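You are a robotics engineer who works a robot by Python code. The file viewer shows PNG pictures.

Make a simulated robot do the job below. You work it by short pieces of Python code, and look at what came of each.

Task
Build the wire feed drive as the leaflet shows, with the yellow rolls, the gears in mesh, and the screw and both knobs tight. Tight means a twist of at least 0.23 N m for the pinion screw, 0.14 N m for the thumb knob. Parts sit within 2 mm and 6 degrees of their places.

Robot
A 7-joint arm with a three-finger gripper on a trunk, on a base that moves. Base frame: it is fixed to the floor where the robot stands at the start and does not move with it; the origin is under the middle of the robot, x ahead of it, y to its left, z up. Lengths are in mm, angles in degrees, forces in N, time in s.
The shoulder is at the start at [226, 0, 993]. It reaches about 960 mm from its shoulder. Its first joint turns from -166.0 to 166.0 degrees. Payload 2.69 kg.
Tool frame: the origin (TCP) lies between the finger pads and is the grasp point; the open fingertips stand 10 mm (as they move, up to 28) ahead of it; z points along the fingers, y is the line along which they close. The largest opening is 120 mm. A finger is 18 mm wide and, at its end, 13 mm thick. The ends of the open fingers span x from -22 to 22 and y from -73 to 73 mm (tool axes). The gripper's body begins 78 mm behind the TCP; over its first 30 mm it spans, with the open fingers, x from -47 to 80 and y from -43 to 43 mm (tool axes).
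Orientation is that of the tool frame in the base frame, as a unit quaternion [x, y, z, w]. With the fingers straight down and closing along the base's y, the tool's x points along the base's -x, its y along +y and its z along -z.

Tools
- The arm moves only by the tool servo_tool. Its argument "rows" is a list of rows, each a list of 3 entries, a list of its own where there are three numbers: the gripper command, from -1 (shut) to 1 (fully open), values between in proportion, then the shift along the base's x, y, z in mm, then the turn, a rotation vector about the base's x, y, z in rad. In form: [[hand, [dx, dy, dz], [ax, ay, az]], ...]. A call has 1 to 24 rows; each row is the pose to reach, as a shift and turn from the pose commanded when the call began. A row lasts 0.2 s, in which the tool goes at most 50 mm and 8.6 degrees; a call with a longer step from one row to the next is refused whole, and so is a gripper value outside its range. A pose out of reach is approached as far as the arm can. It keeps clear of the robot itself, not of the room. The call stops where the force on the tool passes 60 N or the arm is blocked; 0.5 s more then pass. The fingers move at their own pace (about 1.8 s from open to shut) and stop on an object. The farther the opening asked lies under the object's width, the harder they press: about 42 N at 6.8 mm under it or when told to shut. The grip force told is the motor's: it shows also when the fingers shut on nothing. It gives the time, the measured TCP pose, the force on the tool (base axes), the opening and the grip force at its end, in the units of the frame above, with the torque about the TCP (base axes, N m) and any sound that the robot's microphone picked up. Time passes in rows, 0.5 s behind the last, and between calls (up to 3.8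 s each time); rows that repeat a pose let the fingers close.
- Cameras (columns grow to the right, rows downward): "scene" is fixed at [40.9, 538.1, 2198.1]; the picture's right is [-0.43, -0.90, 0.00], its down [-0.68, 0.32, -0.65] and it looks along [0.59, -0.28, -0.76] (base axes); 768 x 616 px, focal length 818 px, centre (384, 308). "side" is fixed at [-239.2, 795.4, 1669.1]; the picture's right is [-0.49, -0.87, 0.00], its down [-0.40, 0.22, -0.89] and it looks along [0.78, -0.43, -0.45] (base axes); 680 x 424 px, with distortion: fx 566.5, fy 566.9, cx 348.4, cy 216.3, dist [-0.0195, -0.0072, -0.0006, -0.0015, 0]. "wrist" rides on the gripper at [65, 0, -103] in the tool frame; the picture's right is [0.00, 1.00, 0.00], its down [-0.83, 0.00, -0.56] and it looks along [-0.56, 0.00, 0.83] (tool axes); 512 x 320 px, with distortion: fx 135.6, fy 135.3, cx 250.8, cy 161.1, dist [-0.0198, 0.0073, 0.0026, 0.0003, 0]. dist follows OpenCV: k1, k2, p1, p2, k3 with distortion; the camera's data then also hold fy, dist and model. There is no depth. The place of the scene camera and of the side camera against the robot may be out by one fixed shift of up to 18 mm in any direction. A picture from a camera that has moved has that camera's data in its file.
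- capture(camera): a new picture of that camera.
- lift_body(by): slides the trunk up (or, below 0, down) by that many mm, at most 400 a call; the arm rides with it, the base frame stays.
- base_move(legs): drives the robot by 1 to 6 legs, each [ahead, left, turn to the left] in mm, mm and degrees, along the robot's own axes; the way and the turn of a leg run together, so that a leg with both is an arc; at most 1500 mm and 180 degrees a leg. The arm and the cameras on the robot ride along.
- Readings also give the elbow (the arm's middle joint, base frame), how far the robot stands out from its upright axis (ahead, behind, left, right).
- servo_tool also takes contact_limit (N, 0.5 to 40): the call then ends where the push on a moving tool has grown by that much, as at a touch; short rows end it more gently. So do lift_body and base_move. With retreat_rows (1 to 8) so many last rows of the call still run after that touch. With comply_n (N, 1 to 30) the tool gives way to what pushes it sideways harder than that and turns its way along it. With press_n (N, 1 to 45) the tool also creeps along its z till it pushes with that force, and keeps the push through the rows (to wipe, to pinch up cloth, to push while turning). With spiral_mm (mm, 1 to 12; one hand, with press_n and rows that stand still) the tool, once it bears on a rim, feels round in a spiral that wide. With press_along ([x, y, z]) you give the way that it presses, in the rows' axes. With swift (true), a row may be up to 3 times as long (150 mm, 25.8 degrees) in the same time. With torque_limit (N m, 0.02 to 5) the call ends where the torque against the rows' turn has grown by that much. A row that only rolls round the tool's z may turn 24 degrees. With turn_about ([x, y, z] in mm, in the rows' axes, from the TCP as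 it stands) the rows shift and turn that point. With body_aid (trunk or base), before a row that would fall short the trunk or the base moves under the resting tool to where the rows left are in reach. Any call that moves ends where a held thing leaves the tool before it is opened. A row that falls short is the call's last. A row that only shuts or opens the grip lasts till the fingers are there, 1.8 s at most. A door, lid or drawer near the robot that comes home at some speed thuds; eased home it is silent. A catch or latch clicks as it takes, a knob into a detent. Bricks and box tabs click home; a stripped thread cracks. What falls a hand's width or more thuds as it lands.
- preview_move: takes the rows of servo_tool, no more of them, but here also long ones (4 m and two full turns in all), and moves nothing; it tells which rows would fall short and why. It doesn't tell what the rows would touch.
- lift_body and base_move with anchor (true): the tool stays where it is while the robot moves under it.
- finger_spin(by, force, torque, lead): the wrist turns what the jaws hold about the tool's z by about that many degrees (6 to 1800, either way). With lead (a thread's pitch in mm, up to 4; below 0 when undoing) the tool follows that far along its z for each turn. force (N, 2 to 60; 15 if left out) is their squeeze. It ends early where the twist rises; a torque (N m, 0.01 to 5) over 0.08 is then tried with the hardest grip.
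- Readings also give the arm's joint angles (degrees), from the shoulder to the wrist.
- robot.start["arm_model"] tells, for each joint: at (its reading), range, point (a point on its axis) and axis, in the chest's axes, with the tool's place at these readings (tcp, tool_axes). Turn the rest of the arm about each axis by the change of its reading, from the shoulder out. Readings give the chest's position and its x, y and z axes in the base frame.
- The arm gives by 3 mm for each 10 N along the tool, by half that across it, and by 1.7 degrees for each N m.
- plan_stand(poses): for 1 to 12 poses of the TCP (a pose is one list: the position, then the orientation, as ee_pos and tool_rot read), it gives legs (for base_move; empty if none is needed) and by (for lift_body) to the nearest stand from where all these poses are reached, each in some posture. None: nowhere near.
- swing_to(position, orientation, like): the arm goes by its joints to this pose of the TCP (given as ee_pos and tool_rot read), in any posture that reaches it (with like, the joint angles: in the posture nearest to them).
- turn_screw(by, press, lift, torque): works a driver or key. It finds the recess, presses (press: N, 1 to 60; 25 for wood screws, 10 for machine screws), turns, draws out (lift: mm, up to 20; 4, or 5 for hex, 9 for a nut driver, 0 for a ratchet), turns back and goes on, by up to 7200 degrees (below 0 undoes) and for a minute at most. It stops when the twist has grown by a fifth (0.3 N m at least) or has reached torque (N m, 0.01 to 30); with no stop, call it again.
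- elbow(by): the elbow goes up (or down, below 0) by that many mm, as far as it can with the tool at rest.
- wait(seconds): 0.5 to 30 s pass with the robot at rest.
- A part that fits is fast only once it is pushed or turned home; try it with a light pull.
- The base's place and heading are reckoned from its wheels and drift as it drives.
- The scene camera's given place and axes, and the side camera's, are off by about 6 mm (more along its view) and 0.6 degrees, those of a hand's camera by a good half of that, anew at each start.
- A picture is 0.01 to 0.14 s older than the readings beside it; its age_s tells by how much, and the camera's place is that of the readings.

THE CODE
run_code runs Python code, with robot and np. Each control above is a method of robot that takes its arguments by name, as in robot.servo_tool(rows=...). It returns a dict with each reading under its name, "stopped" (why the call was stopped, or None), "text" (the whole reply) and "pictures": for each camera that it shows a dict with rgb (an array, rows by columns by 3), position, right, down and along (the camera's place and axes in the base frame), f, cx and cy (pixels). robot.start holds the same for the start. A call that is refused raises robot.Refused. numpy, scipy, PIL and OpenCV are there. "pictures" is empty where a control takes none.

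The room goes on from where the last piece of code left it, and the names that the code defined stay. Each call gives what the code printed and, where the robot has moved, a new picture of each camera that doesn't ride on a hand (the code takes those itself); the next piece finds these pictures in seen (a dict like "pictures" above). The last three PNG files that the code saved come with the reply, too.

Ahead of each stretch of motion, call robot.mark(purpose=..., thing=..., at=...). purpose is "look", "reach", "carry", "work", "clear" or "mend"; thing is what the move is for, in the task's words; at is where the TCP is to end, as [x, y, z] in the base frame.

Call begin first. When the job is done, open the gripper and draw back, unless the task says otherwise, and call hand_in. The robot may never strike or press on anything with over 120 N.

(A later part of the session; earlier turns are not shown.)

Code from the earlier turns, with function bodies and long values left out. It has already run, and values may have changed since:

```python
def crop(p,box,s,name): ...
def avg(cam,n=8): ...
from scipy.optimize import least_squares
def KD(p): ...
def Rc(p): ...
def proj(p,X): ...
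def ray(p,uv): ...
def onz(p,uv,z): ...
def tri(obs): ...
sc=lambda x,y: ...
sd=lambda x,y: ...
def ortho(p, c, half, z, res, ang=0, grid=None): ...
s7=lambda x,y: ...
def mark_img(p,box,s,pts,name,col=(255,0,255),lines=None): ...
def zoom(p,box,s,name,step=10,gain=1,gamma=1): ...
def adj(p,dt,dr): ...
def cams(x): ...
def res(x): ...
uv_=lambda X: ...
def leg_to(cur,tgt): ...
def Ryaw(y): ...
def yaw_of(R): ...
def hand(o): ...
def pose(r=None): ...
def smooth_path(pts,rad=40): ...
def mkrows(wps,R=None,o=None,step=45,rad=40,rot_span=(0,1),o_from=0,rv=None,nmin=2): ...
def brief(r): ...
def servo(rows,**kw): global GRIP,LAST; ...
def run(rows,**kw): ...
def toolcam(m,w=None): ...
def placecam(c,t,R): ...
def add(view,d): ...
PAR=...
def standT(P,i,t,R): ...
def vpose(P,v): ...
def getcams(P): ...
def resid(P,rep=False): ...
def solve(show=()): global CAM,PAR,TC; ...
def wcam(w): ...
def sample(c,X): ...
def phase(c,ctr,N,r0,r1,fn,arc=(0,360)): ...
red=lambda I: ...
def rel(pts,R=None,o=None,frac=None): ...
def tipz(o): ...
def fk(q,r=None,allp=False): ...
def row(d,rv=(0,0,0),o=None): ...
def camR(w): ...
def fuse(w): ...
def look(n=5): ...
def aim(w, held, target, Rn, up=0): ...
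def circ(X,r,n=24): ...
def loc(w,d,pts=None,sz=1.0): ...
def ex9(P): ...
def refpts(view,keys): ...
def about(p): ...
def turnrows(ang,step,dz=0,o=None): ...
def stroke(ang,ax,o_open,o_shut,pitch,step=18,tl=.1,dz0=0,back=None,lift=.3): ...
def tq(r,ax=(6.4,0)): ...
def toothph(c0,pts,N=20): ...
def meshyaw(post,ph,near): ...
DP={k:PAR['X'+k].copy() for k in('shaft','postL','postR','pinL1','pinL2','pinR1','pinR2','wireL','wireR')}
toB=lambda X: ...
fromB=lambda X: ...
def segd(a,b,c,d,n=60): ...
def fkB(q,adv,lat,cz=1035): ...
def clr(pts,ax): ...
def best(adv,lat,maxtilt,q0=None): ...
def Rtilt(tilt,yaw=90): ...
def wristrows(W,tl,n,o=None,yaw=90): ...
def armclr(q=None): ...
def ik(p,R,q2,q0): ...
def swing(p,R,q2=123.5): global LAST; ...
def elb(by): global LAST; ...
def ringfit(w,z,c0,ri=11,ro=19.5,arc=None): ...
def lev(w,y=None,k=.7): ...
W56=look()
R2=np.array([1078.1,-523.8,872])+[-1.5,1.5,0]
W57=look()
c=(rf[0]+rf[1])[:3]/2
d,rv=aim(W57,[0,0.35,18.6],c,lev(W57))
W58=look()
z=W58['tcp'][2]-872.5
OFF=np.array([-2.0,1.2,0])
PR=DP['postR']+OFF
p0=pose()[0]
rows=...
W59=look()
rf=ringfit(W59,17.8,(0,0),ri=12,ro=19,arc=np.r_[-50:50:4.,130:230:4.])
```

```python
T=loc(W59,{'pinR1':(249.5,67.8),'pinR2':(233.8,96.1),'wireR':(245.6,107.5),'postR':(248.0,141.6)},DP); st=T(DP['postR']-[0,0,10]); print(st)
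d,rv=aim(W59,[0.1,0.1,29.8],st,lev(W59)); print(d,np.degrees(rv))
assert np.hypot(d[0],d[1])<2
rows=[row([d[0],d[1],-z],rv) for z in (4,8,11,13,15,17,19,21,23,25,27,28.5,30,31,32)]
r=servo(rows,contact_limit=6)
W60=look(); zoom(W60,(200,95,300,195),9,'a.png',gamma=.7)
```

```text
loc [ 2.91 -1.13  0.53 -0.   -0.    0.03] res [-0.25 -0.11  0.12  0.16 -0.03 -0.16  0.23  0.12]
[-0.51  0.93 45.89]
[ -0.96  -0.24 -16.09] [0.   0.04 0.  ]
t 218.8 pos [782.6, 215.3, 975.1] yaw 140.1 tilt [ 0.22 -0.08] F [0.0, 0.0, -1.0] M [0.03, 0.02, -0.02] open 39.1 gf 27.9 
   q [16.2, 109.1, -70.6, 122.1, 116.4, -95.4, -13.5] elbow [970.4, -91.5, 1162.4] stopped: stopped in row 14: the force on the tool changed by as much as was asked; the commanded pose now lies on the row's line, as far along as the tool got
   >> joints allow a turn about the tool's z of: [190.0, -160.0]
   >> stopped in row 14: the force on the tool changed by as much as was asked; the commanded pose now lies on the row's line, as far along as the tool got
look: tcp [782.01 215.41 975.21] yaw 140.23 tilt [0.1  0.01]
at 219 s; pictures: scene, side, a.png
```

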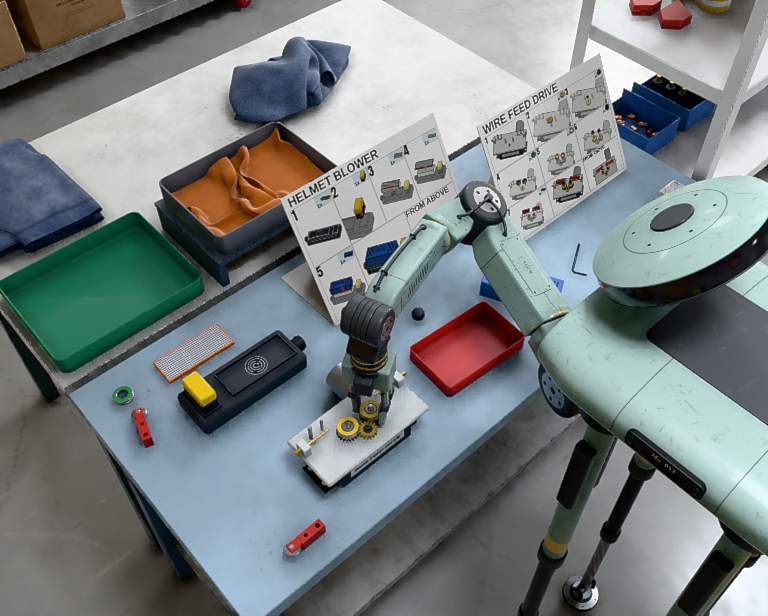

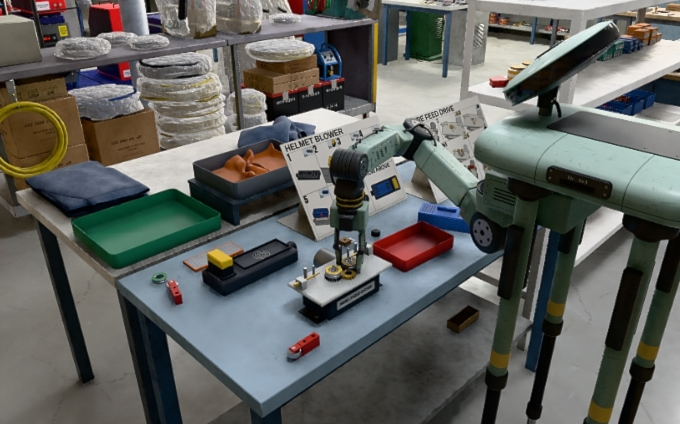

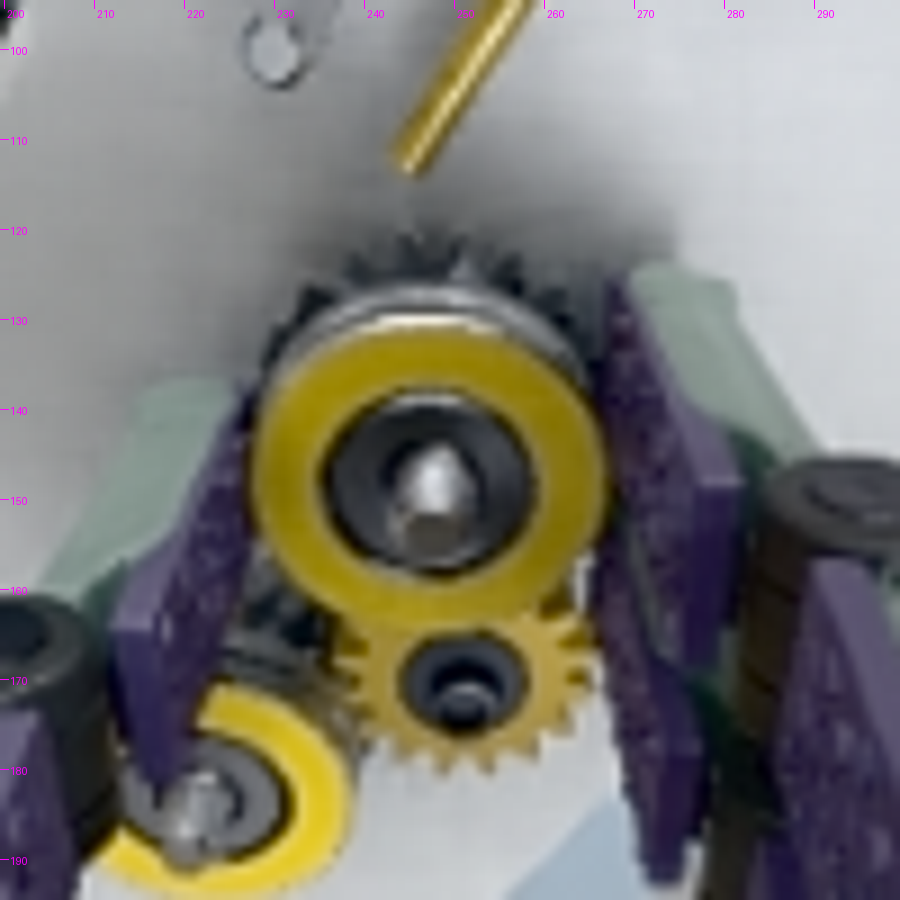

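```python
p0=pose()[0]
robot.mark(purpose='clear',thing='second yellow roll',at=[p0[0],p0[1],1010])
r=servo([row([0,0,0],o=47),row([0,0,10],o=47),row([0,0,34],o=47)])
W61=look(); zoom(W61,(190,55,310,195),7,'b.png',gamma=.7)
K1=PAR['Xknob']+[-1.5,1.5,0]; print(K1)
robot.mark(purpose='reach',thing='first thumb knob',at=[K1[0],K1[1],892])
rows=mkrows([[p0[0]+25,p0[1]-25,1030],[K1[0]-15,K1[1]+15,1010],[K1[0],K1[1],927]],R=Ryaw(205),o=43,rad=60,rot_span=(0,.9))
print(len(rows),robot.preview_move(rows=rows[-24:])['text'])
r=run(rows)
W62=look(8); zoom(W62,(205,100,290,170),12,'a.png',gamma=.55)
```

```text
t 220.2 pos [782.7, 216.7, 1008.2] yaw 140.0 tilt [-0.07  0.15] F [0.1, -0.4, -0.7] M [0.03, 0.01, 0.0] open 47.1 gf 0.2 
   q [15.9, 110.6, -66.8, 119.2, 119.5, -98.6, -14.1] elbow [965.9, -89.1, 1175.0] stopped: None
   >> joints allow a turn about the tool's z of: [190.0, -160.0]
look: tcp [ 781.93  216.79 1008.46] yaw 140.24 tilt [-0.05  0.1 ]
[1009.7    -0.36  874.93]
10 every row is in reach
t 222.8 pos [1008.6, -2.4, 928.4] yaw -155.0 tilt [-0.14  0.09] F [-0.3, 0.3, -0.1] M [-0.01, -0.02, 0.03] open 43.4 gf 0.1 
   q [60.4, 99.5, -74.2, 121.0, 106.6, -98.3, -125.8] elbow [908.5, -346.1, 1102.5] stopped: None
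   >> joints allow a turn about the tool's z of: [300.0, -50.0]
look: tcp [1009.02   -2.26  928.2 ] yaw -154.91 tilt [-0.26  0.14]
at 223 s; pictures: scene, side, b.png, a.png
```

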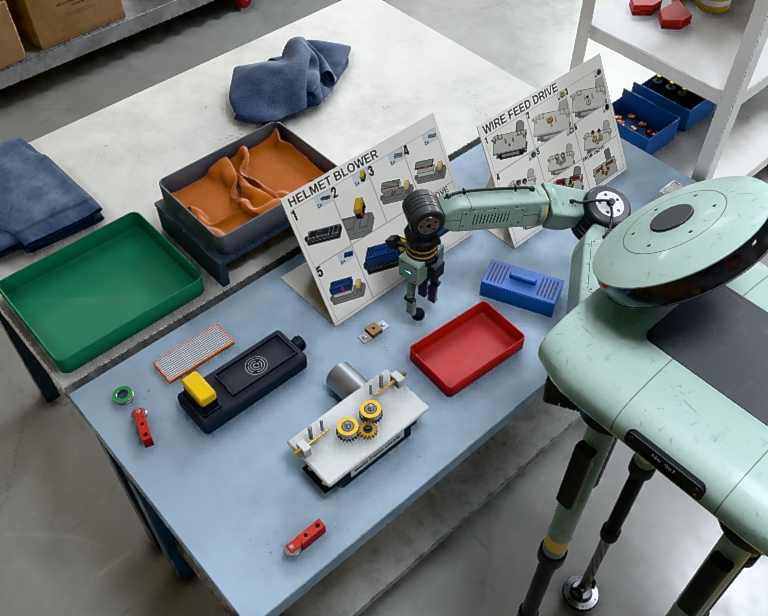

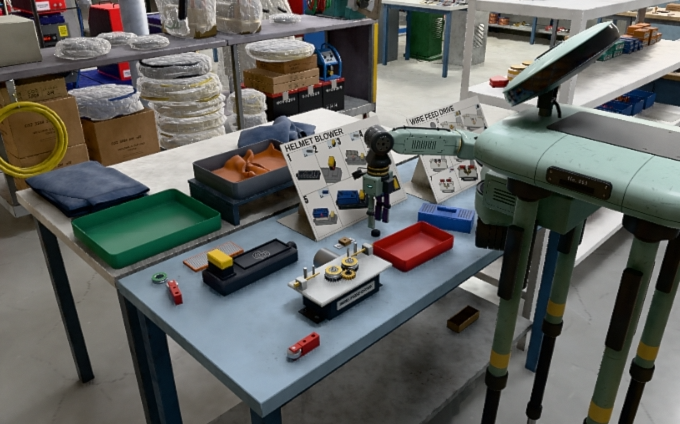

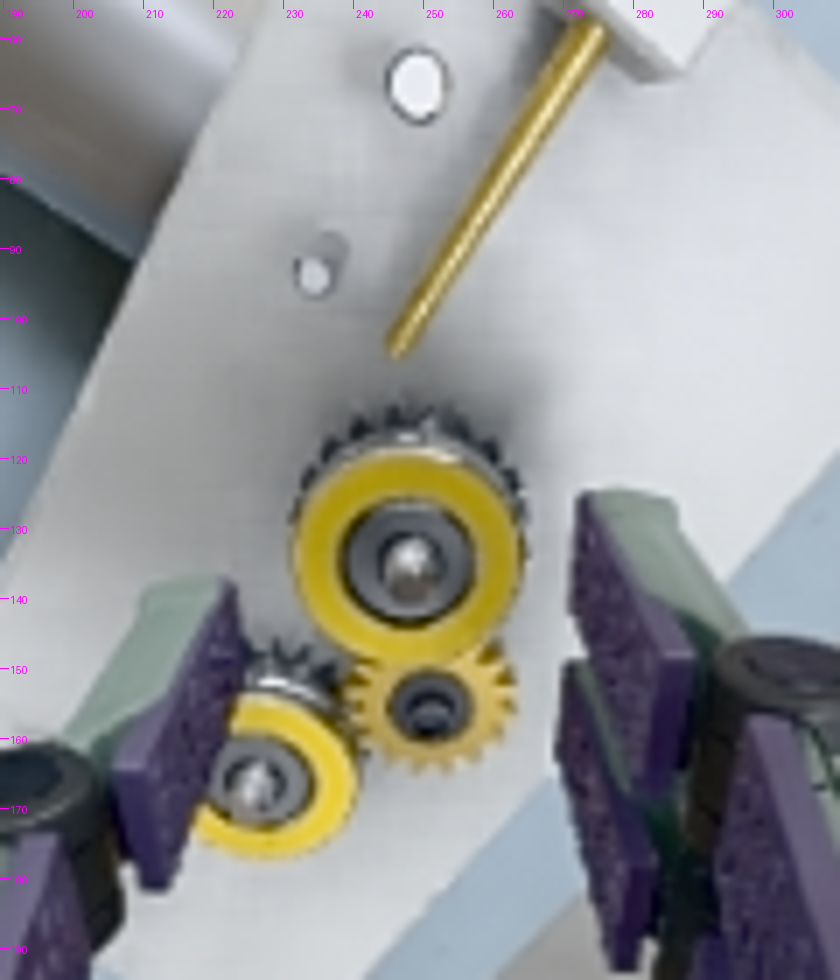

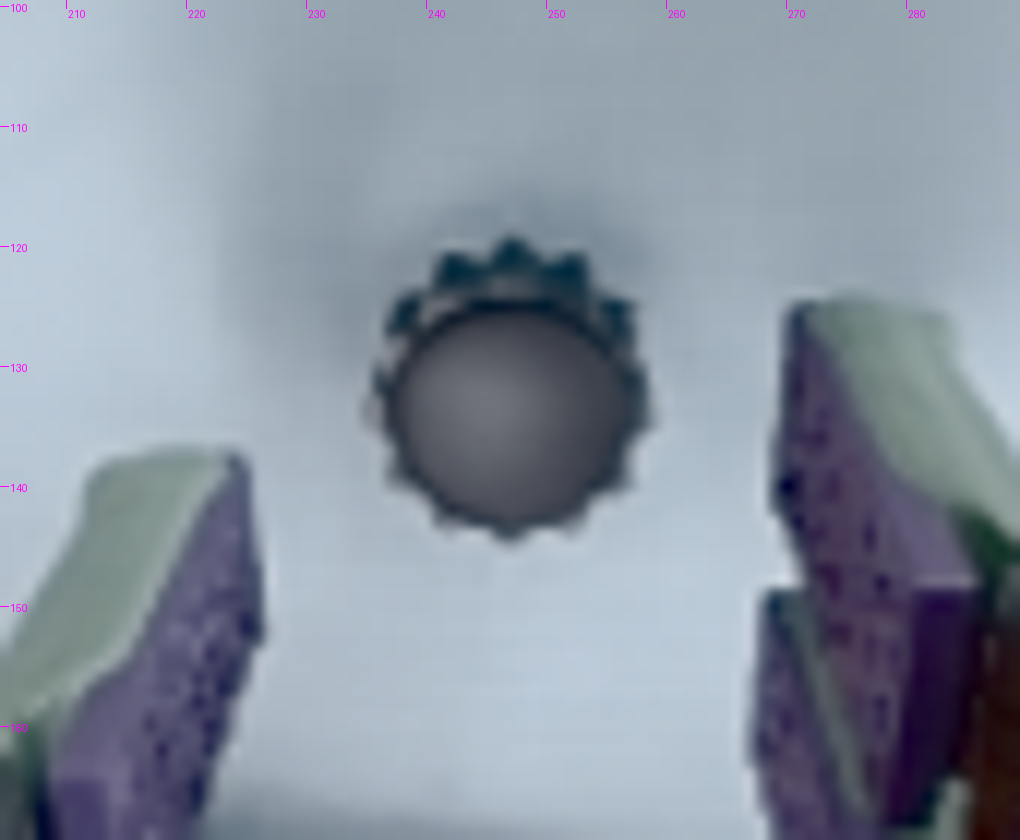

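```python
tips={180:(247.1,144.7),-90:(234.7,133.7),90:(259.3,133.7),-120:(236.9,140),120:(257.1,140),-150:(241.4,143.7),150:(252.8,143.7)}
bot={0:(247.3,119.1),-30:(241.6,120.6),30:(252.8,120.6),-60:(237.5,124.4),60:(257.1,124.5)}
zt=W62['tcp'][2]-860.5
def f(p):
    x,y,z,r_,ph=p
    o=[proj(TC,np.array([x+r_*np.cos(np.radians(a+ph)),y+r_*np.sin(np.radians(a+ph)),zz]))-uv for dd,zz in ((tips,z),(bot,zt)) for a,uv in dd.items()]
    return np.ravel(o)
s=least_squares(f,[0,0,53,14,0]); print(s.x,zt,s.fun.round(1))
KN=s.x
print([onz(TC,uv,s.x[2]).round(1) for uv in [(237,133.7),(257,133.7),(247,124.7),(247,143)]])
```

```text
[ 0.91 -0.76 54.05 14.46  0.31] 67.69944966043931 [ 0.   0.2  0.3  0.4 -0.3  0.5  0.  -0.4  0.1 -0.3 -0.1 -0.2  0.1 -0.1 -0.1 -0.2 -0.2 -0.2  0.2 -0.1 -0.2  0.2  0.1  0.2]
[array([  1.5, -12.8,  54.1]), array([ 1.5, 11.2, 54.1]), array([12.6, -0.7, 54.1]), array([-10.9,  -1. ,  54.1])]
at 223 s; pictures: none, as the robot has not moved
```

```python
d,rv=aim(W62,[0,0.9,31],[KN[0],KN[1],zt],lev(W62)); print(d,np.degrees(rv))
r=servo([row([d[0],d[1],d[2]*.45],rv),row([d[0],d[1],d[2]*.85],rv,o=39),row(d,rv,o=36),row(d,rv,o=21)])
W63=look(8); zoom(W63,(205,110,290,180),12,'a.png',gamma=.55)
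```

```text
[ -0.15   2.03 -36.7 ] [-0.1  -0.18 -0.  ]
t 224.4 pos [1008.8, -0.3, 889.8] yaw -154.9 tilt [ 0.02 -0.11] F [0.1, 0.0, 0.3] M [-0.01, -0.01, -0.02] open 27.1 gf 30.5 
   q [60.1, 96.4, -78.3, 122.8, 101.7, -96.3, -125.0] elbow [914.7, -345.1, 1082.2] stopped: None
   >> joints allow a turn about the tool's z of: [300.0, -50.0]
look: tcp [1009.02    0.12  890.33] yaw -154.97 tilt [-0.02 -0.08]
at 224 s; pictures: scene, side, a.png
```

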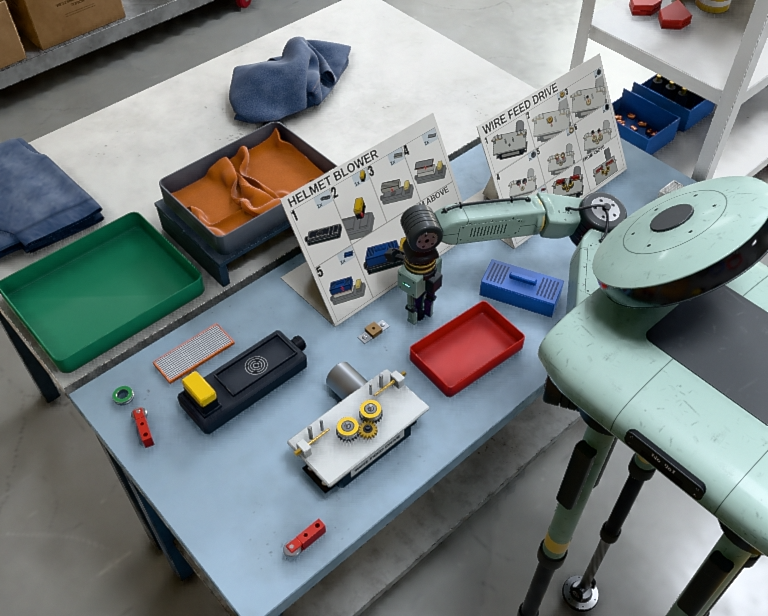

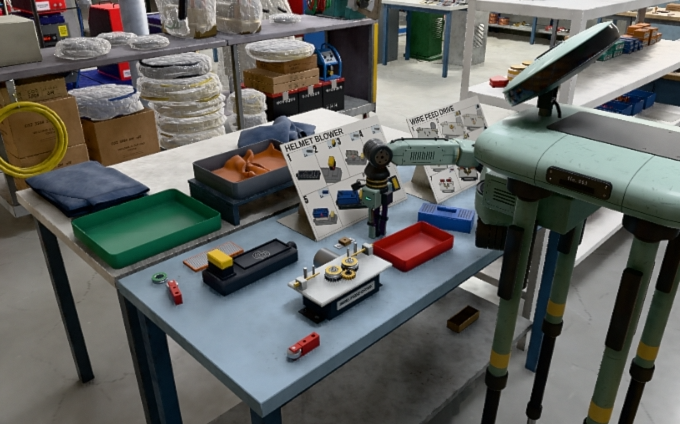

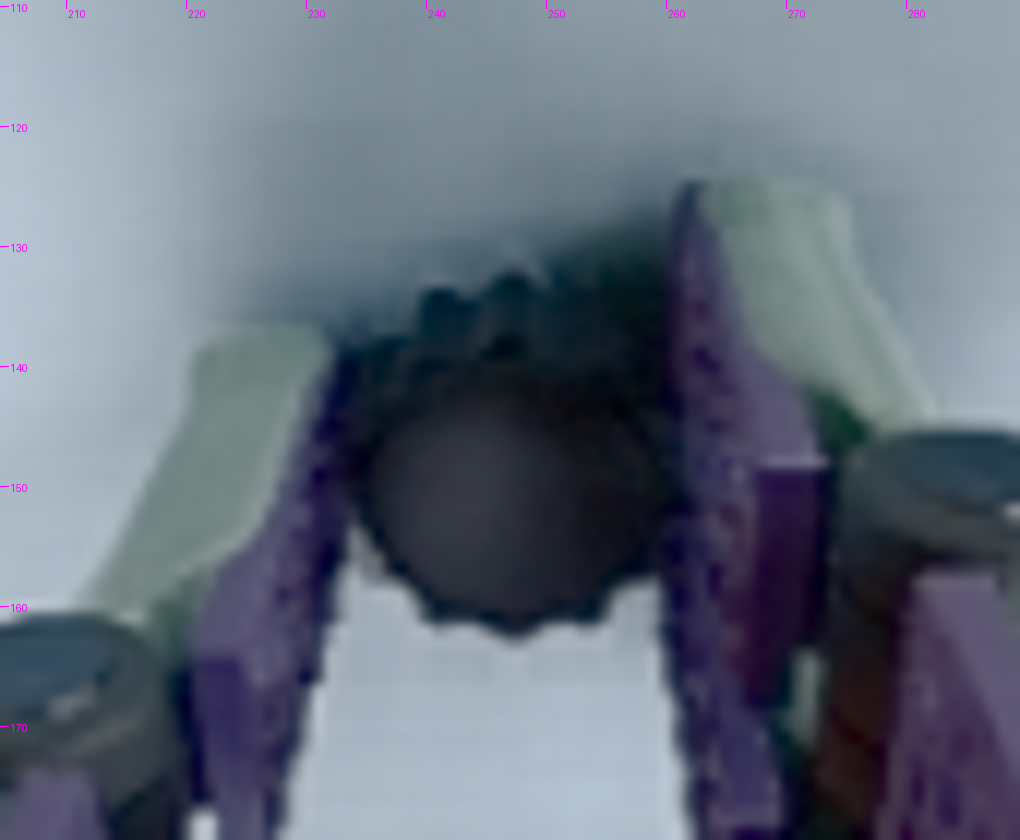

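```python
OFF=np.array([-2.4,0.9,0]); PL=DP['postL']+OFF
robot.mark(purpose='carry',thing='first thumb knob onto the left stud',at=[PL[0],PL[1],996])
p0=pose()[0]
rows=mkrows([[p0[0]-8,p0[1]+8,1000],[PL[0]+70,PL[1]-70,1035],[PL[0],PL[1],1035],[PL[0],PL[1],1003]],R=Ryaw(282),rot_span=(.25,.95),rad=50)
print(len(rows)); r=run(rows)
W64=look(8); zoom(W64,(175,55,335,205),7,'a.png',gamma=.7)
for k in DP: print(k,proj(wcam(W64),DP[k]+OFF))
```

```text
15
t 227.8 pos [766.9, 269.7, 1005.1] yaw -78.1 tilt [-0.11  0.23] F [0.3, 0.4, -0.2] M [0.03, 0.01, -0.04] open 27.1 gf 31.4 
   q [5.8, 108.9, -70.1, 112.0, 115.2, -100.0, -153.9] elbow [957.6, -29.8, 1161.4] stopped: None
   >> joints allow a turn about the tool's z of: [330.0, -20.0]
look: tcp [ 765.96  269.63 1004.75] yaw -78.21 tilt [-0.09  0.25]
shaft [233.15 154.35]
postL [247.83 141.74]
postR [251.51 179.93]
pinL1 [284.67  80.83]
pinL2 [281.73 110.78]
pinR1 [277.85 207.8 ]
pinR2 [277.68 193.72]
wireL [264.58 113.06]
wireR [266.05 184.84]
washer [233.01 154.97]
at 228 s; pictures: scene, side, a.png
```

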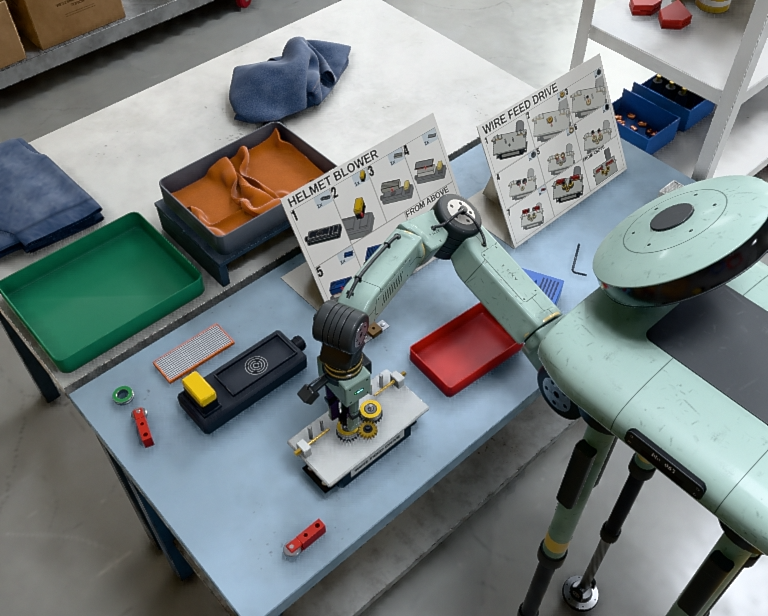

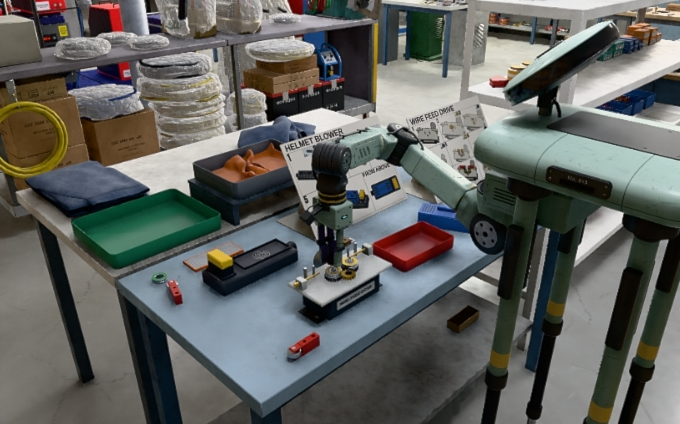

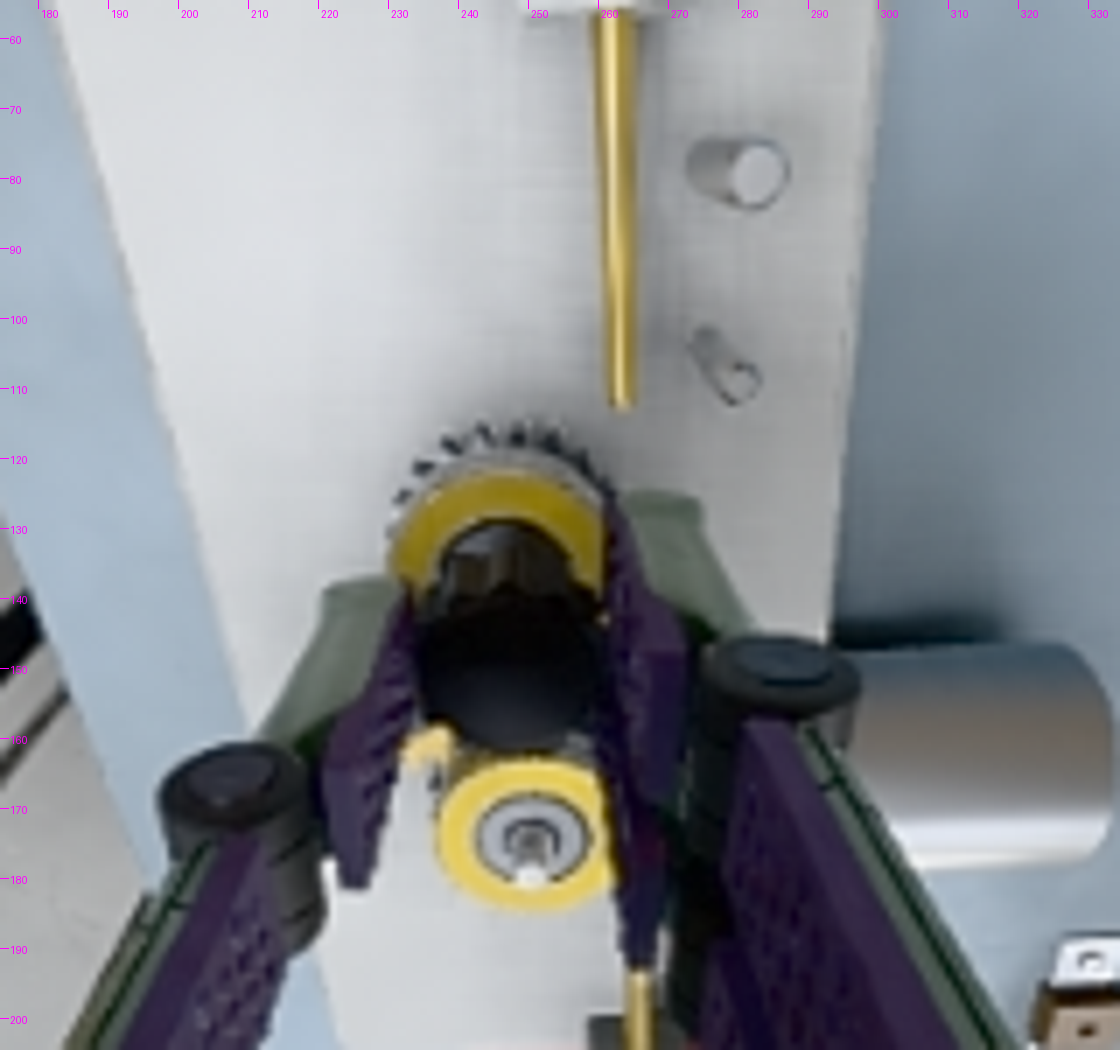

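```python
T=loc(W64,{'pinL1':(282.8,79.1),'pinL2':(280.0,109.3),'wireL':(263.2,112.0),'postR':(250.3,179.3)},DP); st=T(DP['postL']); print(st,T([*DP['postL'][:2],957]))
def arcfit(w,z,c0,arc=np.arange(-60,61,4.)):
    c=dict(TC); c['rgb']=w['rgb']; ctr=np.array(c0[:2],float); a=np.radians(arc)
    for it in range(4):
        PP=[];RR=[]
        for rad,sg in ((12.13,1),(18.95,-1)):
            rr=np.linspace(rad-3,rad+3,61)
            X=np.stack([ctr[0]+np.outer(rr,np.cos(a)),ctr[1]+np.outer(rr,np.sin(a)),np.full((61,len(a)),z)],-1)
            s=sample(c,X); v=(s[...,0]+s[...,1])/2-s[...,2]; g=np.clip(np.gradient(v,axis=0)*sg,0,None)**3
            e=(g*rr[:,None]).sum(0)/(g.sum(0)+1e-9); PP.append(ctr+np.c_[e*np.cos(a),e*np.sin(a)]); RR.append(np.full(len(a),rad))
        P=np.vstack(PP);R_=np.concatenate(RR)
        f=least_squares(lambda p:np.hypot(*(P-p).T)-R_,ctr,loss='soft_l1',f_scale=.2); ctr=f.x
    print('arc',ctr.round(2),'z %.1f rms %.2f'%(z,f.fun.std())); return np.r_[ctr,z]
arcfit(W64,T([*DP['postL'][:2],957])[2],st)
zoom(W64,(220,112,276,170),15,'a.png',gamma=.5)
print(onz(TC,(247.4,162.7),15.9),onz(TC,(247,132.2),29.8))
```

```text
loc [ 4.35 -1.79 -0.01  0.01  0.   -0.02] res [ 0.04  0.02  0.14  0.15 -0.12 -0.11 -0.07 -0.08]
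[-0.71 -1.3  38.94] [-0.75 -1.3  47.74]
arc [-1.39 -1.34] z 47.7 rms 0.12
[-14.81   0.23  15.9 ] [12.93 -0.12 29.8 ]
at 228 s; pictures: a.png
```

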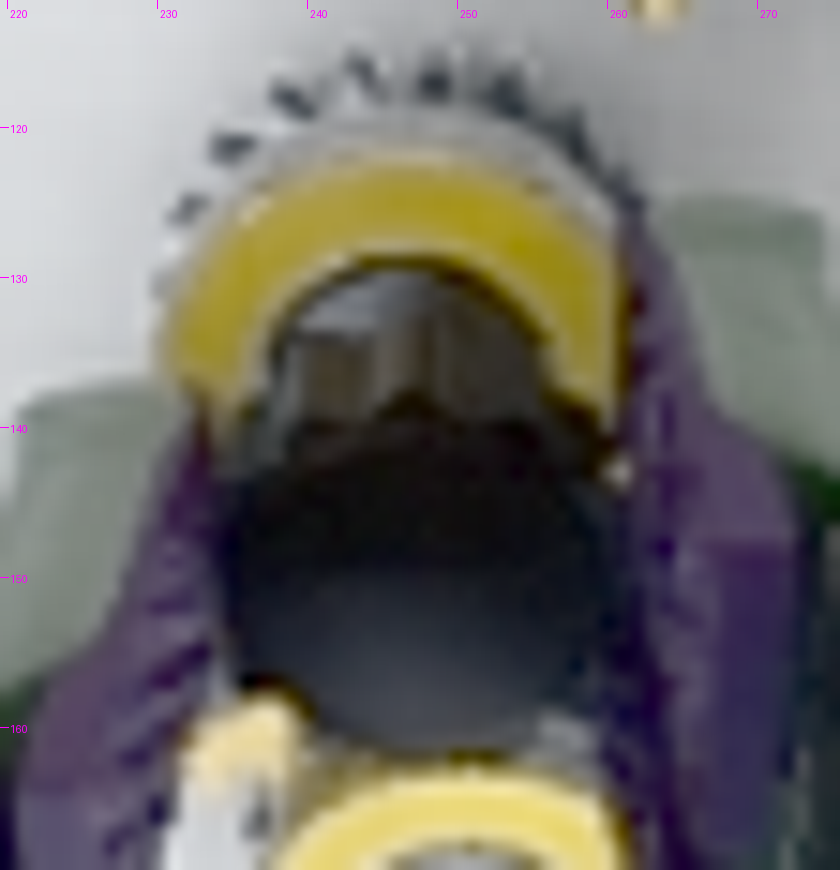

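```python
HK=np.array([-0.3,0.15,29.8])
d,rv=aim(W64,HK,[-0.9,-1.3,38.9],lev(W64)); print(d,np.degrees(rv))
rows=[row([d[0],d[1],-z],rv) for z in (3,6,8,9.5,11,12.5,14,15.5,17,18.5)]
r=servo(rows,contact_limit=4)
W65=look(8); zoom(W65,(205,70,305,195),8,'a.png',gamma=.6)
arcfit(W65,W65['tcp'][2]-957.5,(0,0))
```

```text
[-1.34 -0.76 -9.1 ] [-0.17 -0.06  0.  ]
t 229.9 pos [765.7, 267.9, 992.7] yaw -77.8 tilt [0.07 0.09] F [-0.2, 0.3, 0.3] M [0.1, -0.07, 0.0] open 27.1 gf 31.5 
   q [5.7, 107.8, -70.9, 113.0, 114.1, -99.6, -153.7] elbow [961.0, -26.7, 1154.1] stopped: stopped in row 8: the force on the tool changed by as much as was asked; the commanded pose now lies on the row's line, as far along as the tool got
   >> joints allow a turn about the tool's z of: [330.0, -20.0]
   >> stopped in row 8: the force on the tool changed by as much as was asked; the commanded pose now lies on the row's line, as far along as the tool got
look: tcp [765.28 268.54 992.71] yaw -77.86 tilt [-0.01 -0.01]
arc [-0.16 -0.21] z 35.2 rms 0.38
at 230 s; pictures: scene, side, a.png
```

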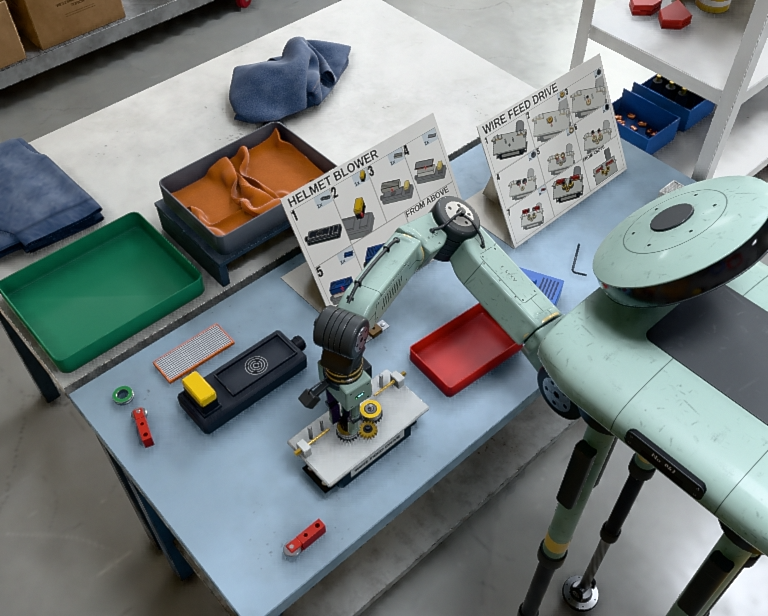

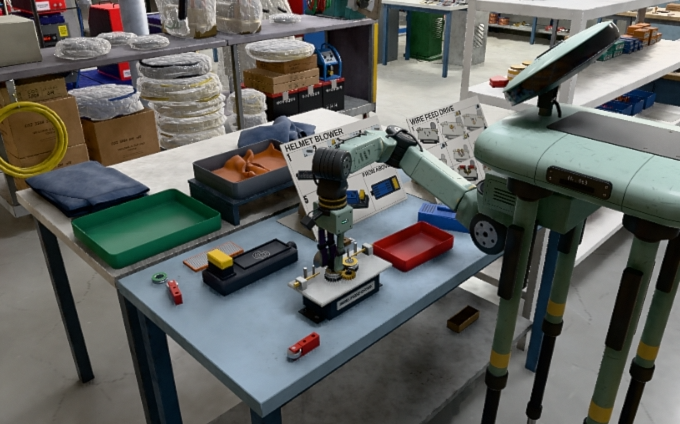

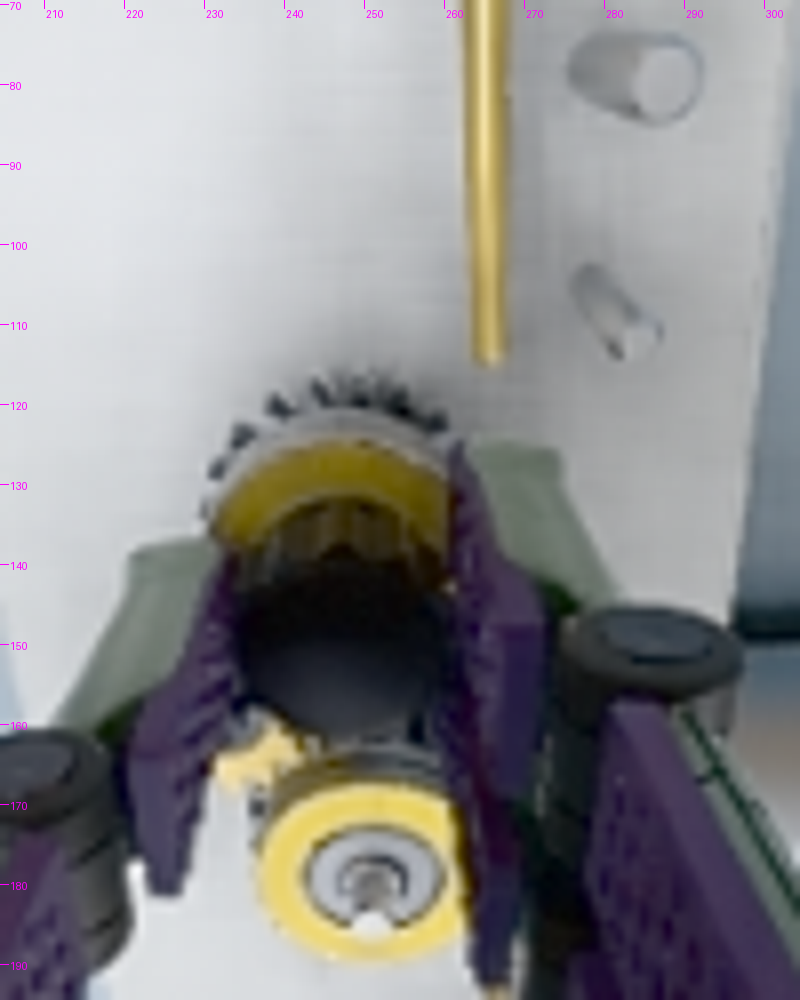

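```python
p0=pose()[0]
robot.mark(purpose='work',thing='screw down the first thumb knob',at=[p0[0],p0[1],987])
r=servo(turnrows(-315,18),press_n=4,turn_about=about((-0.1,0.25)),torque_limit=.12)
W66=look(8); zoom(W66,(195,70,305,195),8,'a.png',gamma=.6)
arcfit(W66,W66['tcp'][2]-957.5,(0,0))
```

```text
t 234.0 pos [766.9, 268.4, 992.4] yaw -33.1 tilt [-0.04  0.25] F [0.8, 2.0, 3.4] M [0.0, -0.07, 0.04] open 27.1 gf 31.6 
   q [10.7, 125.0, -80.6, 113.2, 125.5, -83.8, 152.8] elbow [920.8, -58.2, 1246.2] stopped: None
   >> joints allow a turn about the tool's z of: [10.0, -340.0]
look: tcp [766.33 267.93 991.96] yaw -33.06 tilt [0.06 0.23]
arc [-0.01 -0.54] z 34.5 rms 0.40
at 234 s; pictures: scene, side, a.png
```

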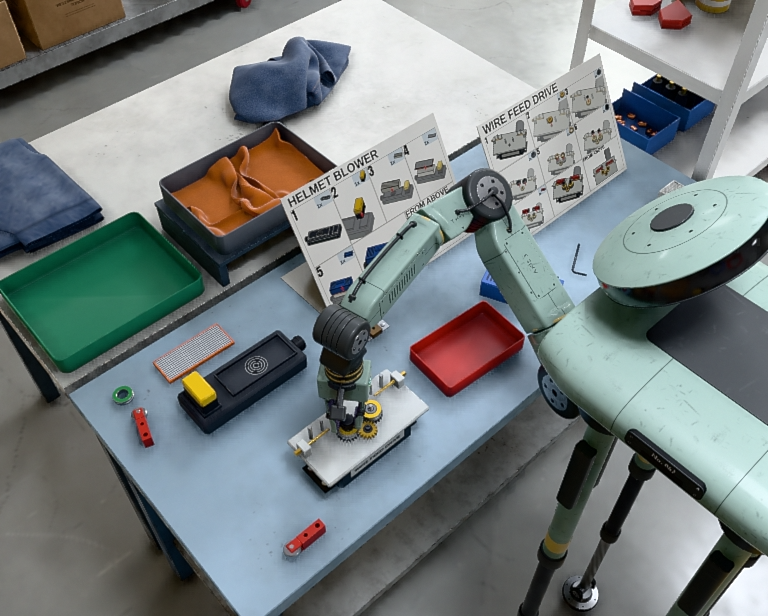

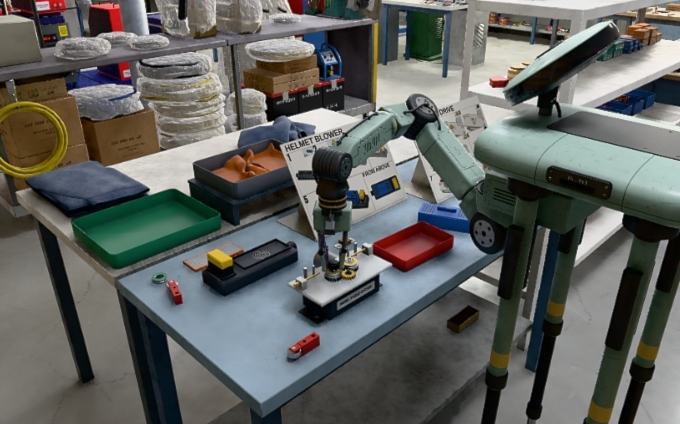

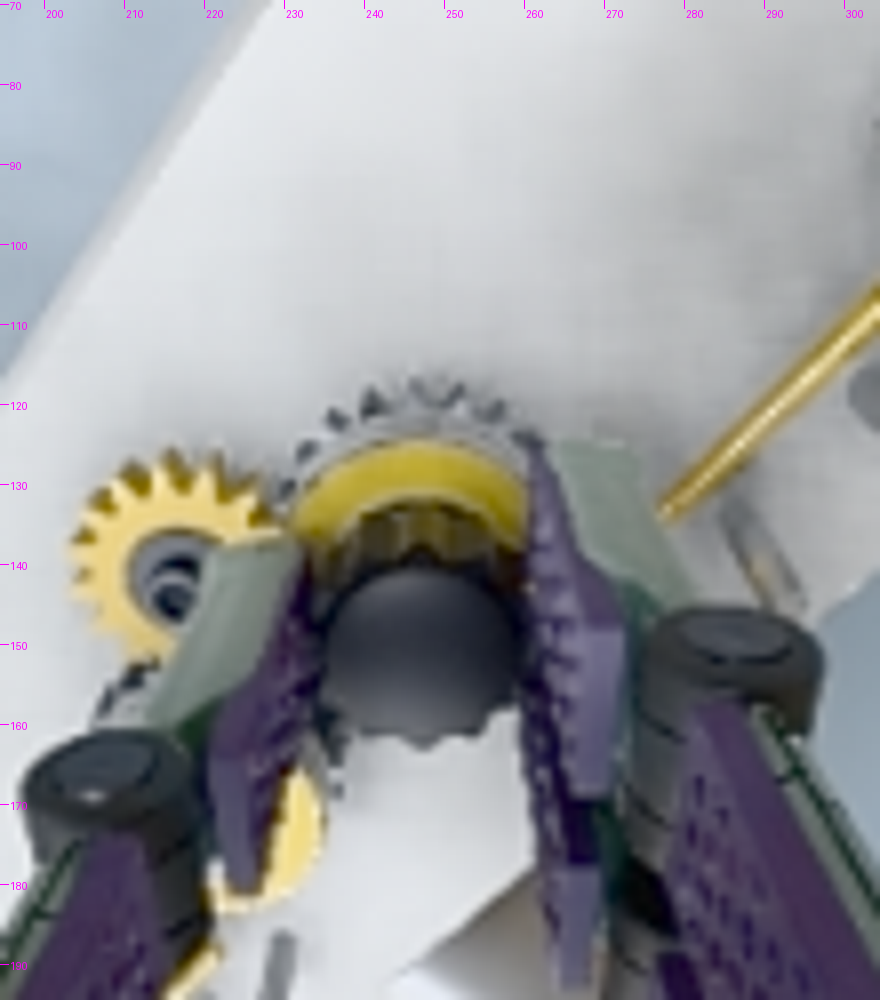

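```python
r=servo([row([0.1,0.3,1.3]),row([0.1,0.3,2.6])])
```

```text
t 234.7 pos [766.9, 268.5, 992.4] yaw -32.9 tilt [-0.05  0.25] F [-0.4, 0.4, -2.6] M [0.0, -0.01, -0.04] open 27.1 gf 31.8 
   q [9.6, 120.6, -78.4, 113.3, 122.4, -87.5, 155.2] elbow [932.8, -52.3, 1221.6] stopped: None
   >> joints allow a turn about the tool's z of: [10.0, -340.0]
at 235 s; pictures: scene, side
```

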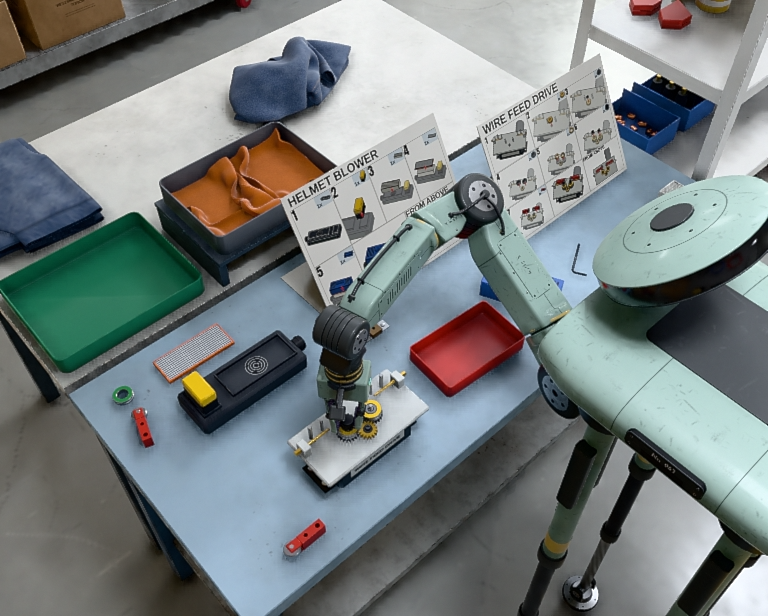

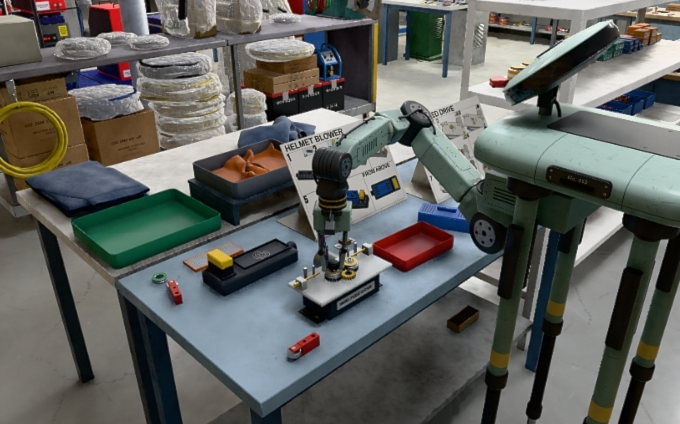

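```python
r=robot.finger_spin(by=1080,force=20,torque=0.2,lead=1.0); LAST=r; brief(r); GRIP=hand(r['opening'])
W67=look(8); zoom(W67,(195,70,305,195),8,'a.png',gamma=.6)
```

```text
t 282.1 pos [766.0, 268.6, 989.8] yaw 146.0 tilt [0.07 0.22] F [0.8, -0.5, 0.2] M [-0.02, 0.0, 0.01] open 41.0 gf 0.1 
   q [-1.3, 91.7, -61.2, 113.5, 103.8, -115.4, -11.7] elbow [967.0, 12.0, 1061.8] stopped: None
   >> mean force: [0.33, -0.03, 0.01]
   >> fingers rolled: 1080.0
   >> strokes: 8
look: tcp [766.39 269.69 989.52] yaw 146.14 tilt [0.08 0.32]
at 282 s; pictures: scene, side, a.png
```

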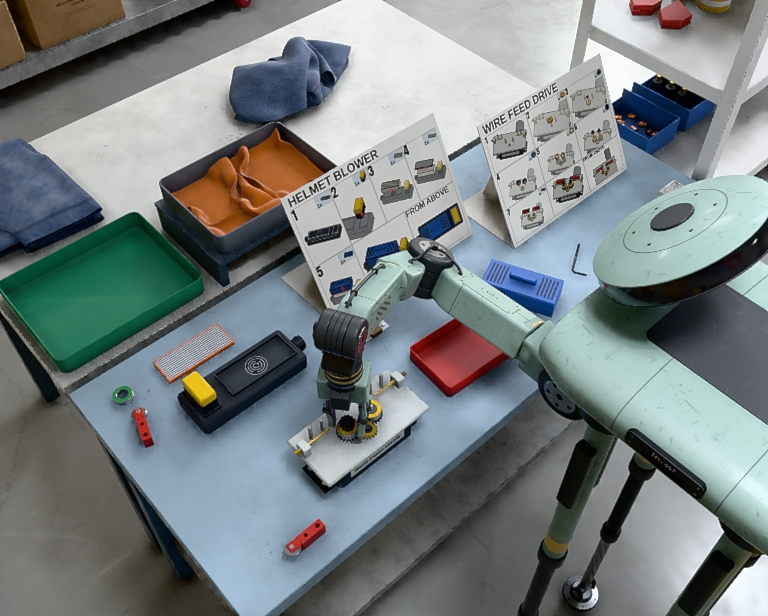

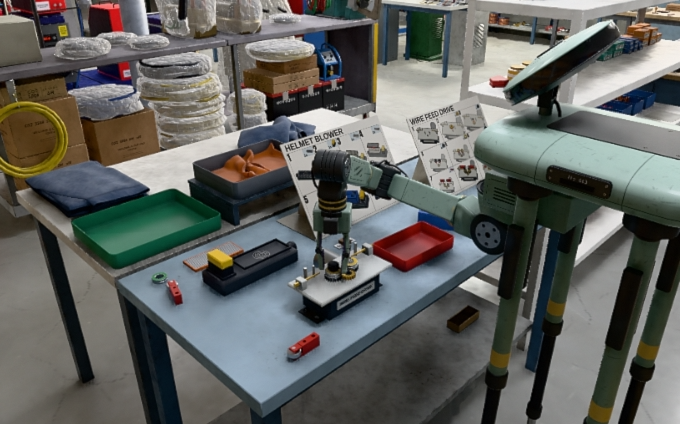

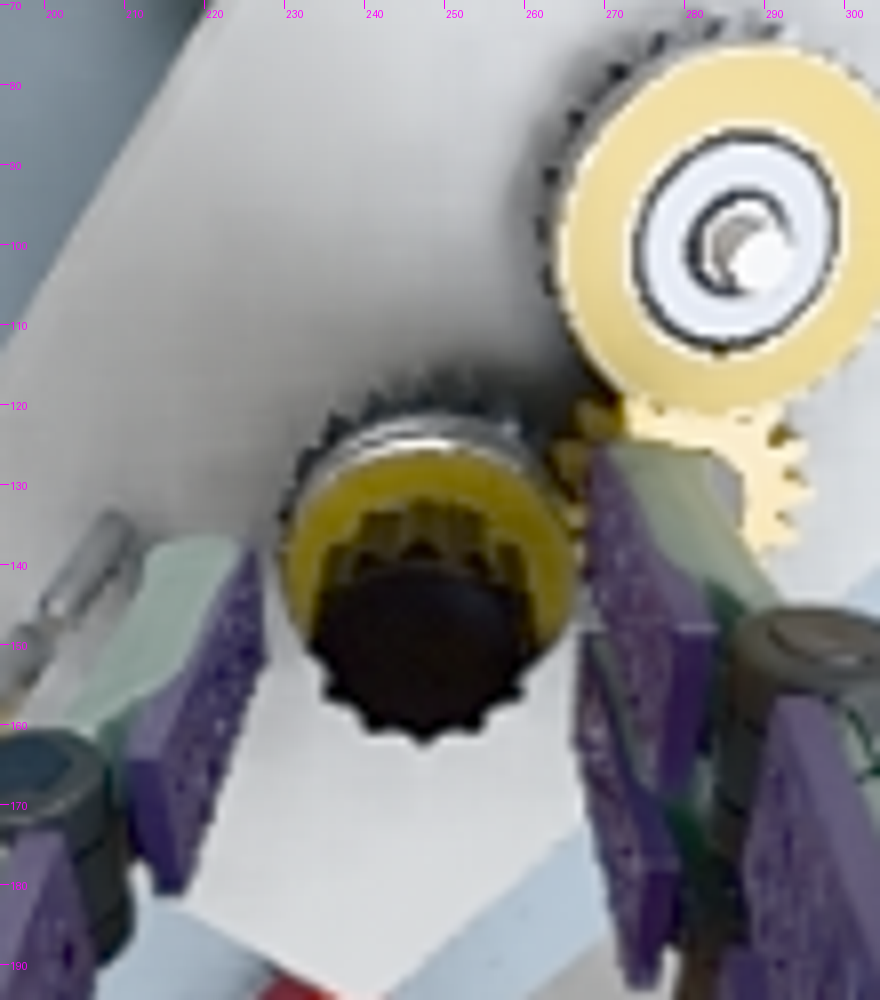

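```python
AX=(-0.1,0.25)
r=stroke(300,AX,35,22,1.0,step=20,tl=.1,back=125,lift=0)
for i in range(3):
    if r['stopped'] or np.hypot(*r['force'][:2])>8 or abs(r['force'][2])>8: break
    r=stroke(300,AX,35,22,1.0,step=20,tl=.1,lift=0)
W68=look(8); zoom(W68,(195,70,305,195),8,'a.png',gamma=.6)
```

```text
t 285.3 pos [765.8, 268.1, 990.0] yaw -88.9 tilt [0.08 0.08] F [-0.5, -0.4, -0.7] M [-0.01, -0.01, 0.04] open 27.3 gf 24.6 
   q [4.8, 104.7, -69.9, 113.5, 111.8, -101.7, -141.4] elbow [966.4, -20.0, 1137.6] stopped: None
   >> mean force: [-0.12, -0.11, -0.04]
   >> joints allow a turn about the tool's z of: [320.0, -30.0]
t 286.4 pos [765.7, 268.2, 989.8] yaw -122.1 tilt [ 0.16 -0.04] F [0.6, 0.3, -0.5] M [0.0, 0.01, -0.21] open 27.3 gf 24.1 
   q [6.2, 109.3, -72.5, 113.3, 114.7, -97.6, -110.1] elbow [958.5, -31.2, 1162.5] stopped: stopped in row 4: the torque grew by the amount asked; the commanded pose is now the measured one
   >> joints allow a turn about the tool's z of: [290.0, -60.0]
   >> stopped in row 4: the torque grew by the amount asked; the commanded pose is now the measured one
look: tcp [765.14 268.68 989.44] yaw -121.97 tilt [ 0.17 -0.08]
at 286 s; pictures: scene, side, a.png
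```

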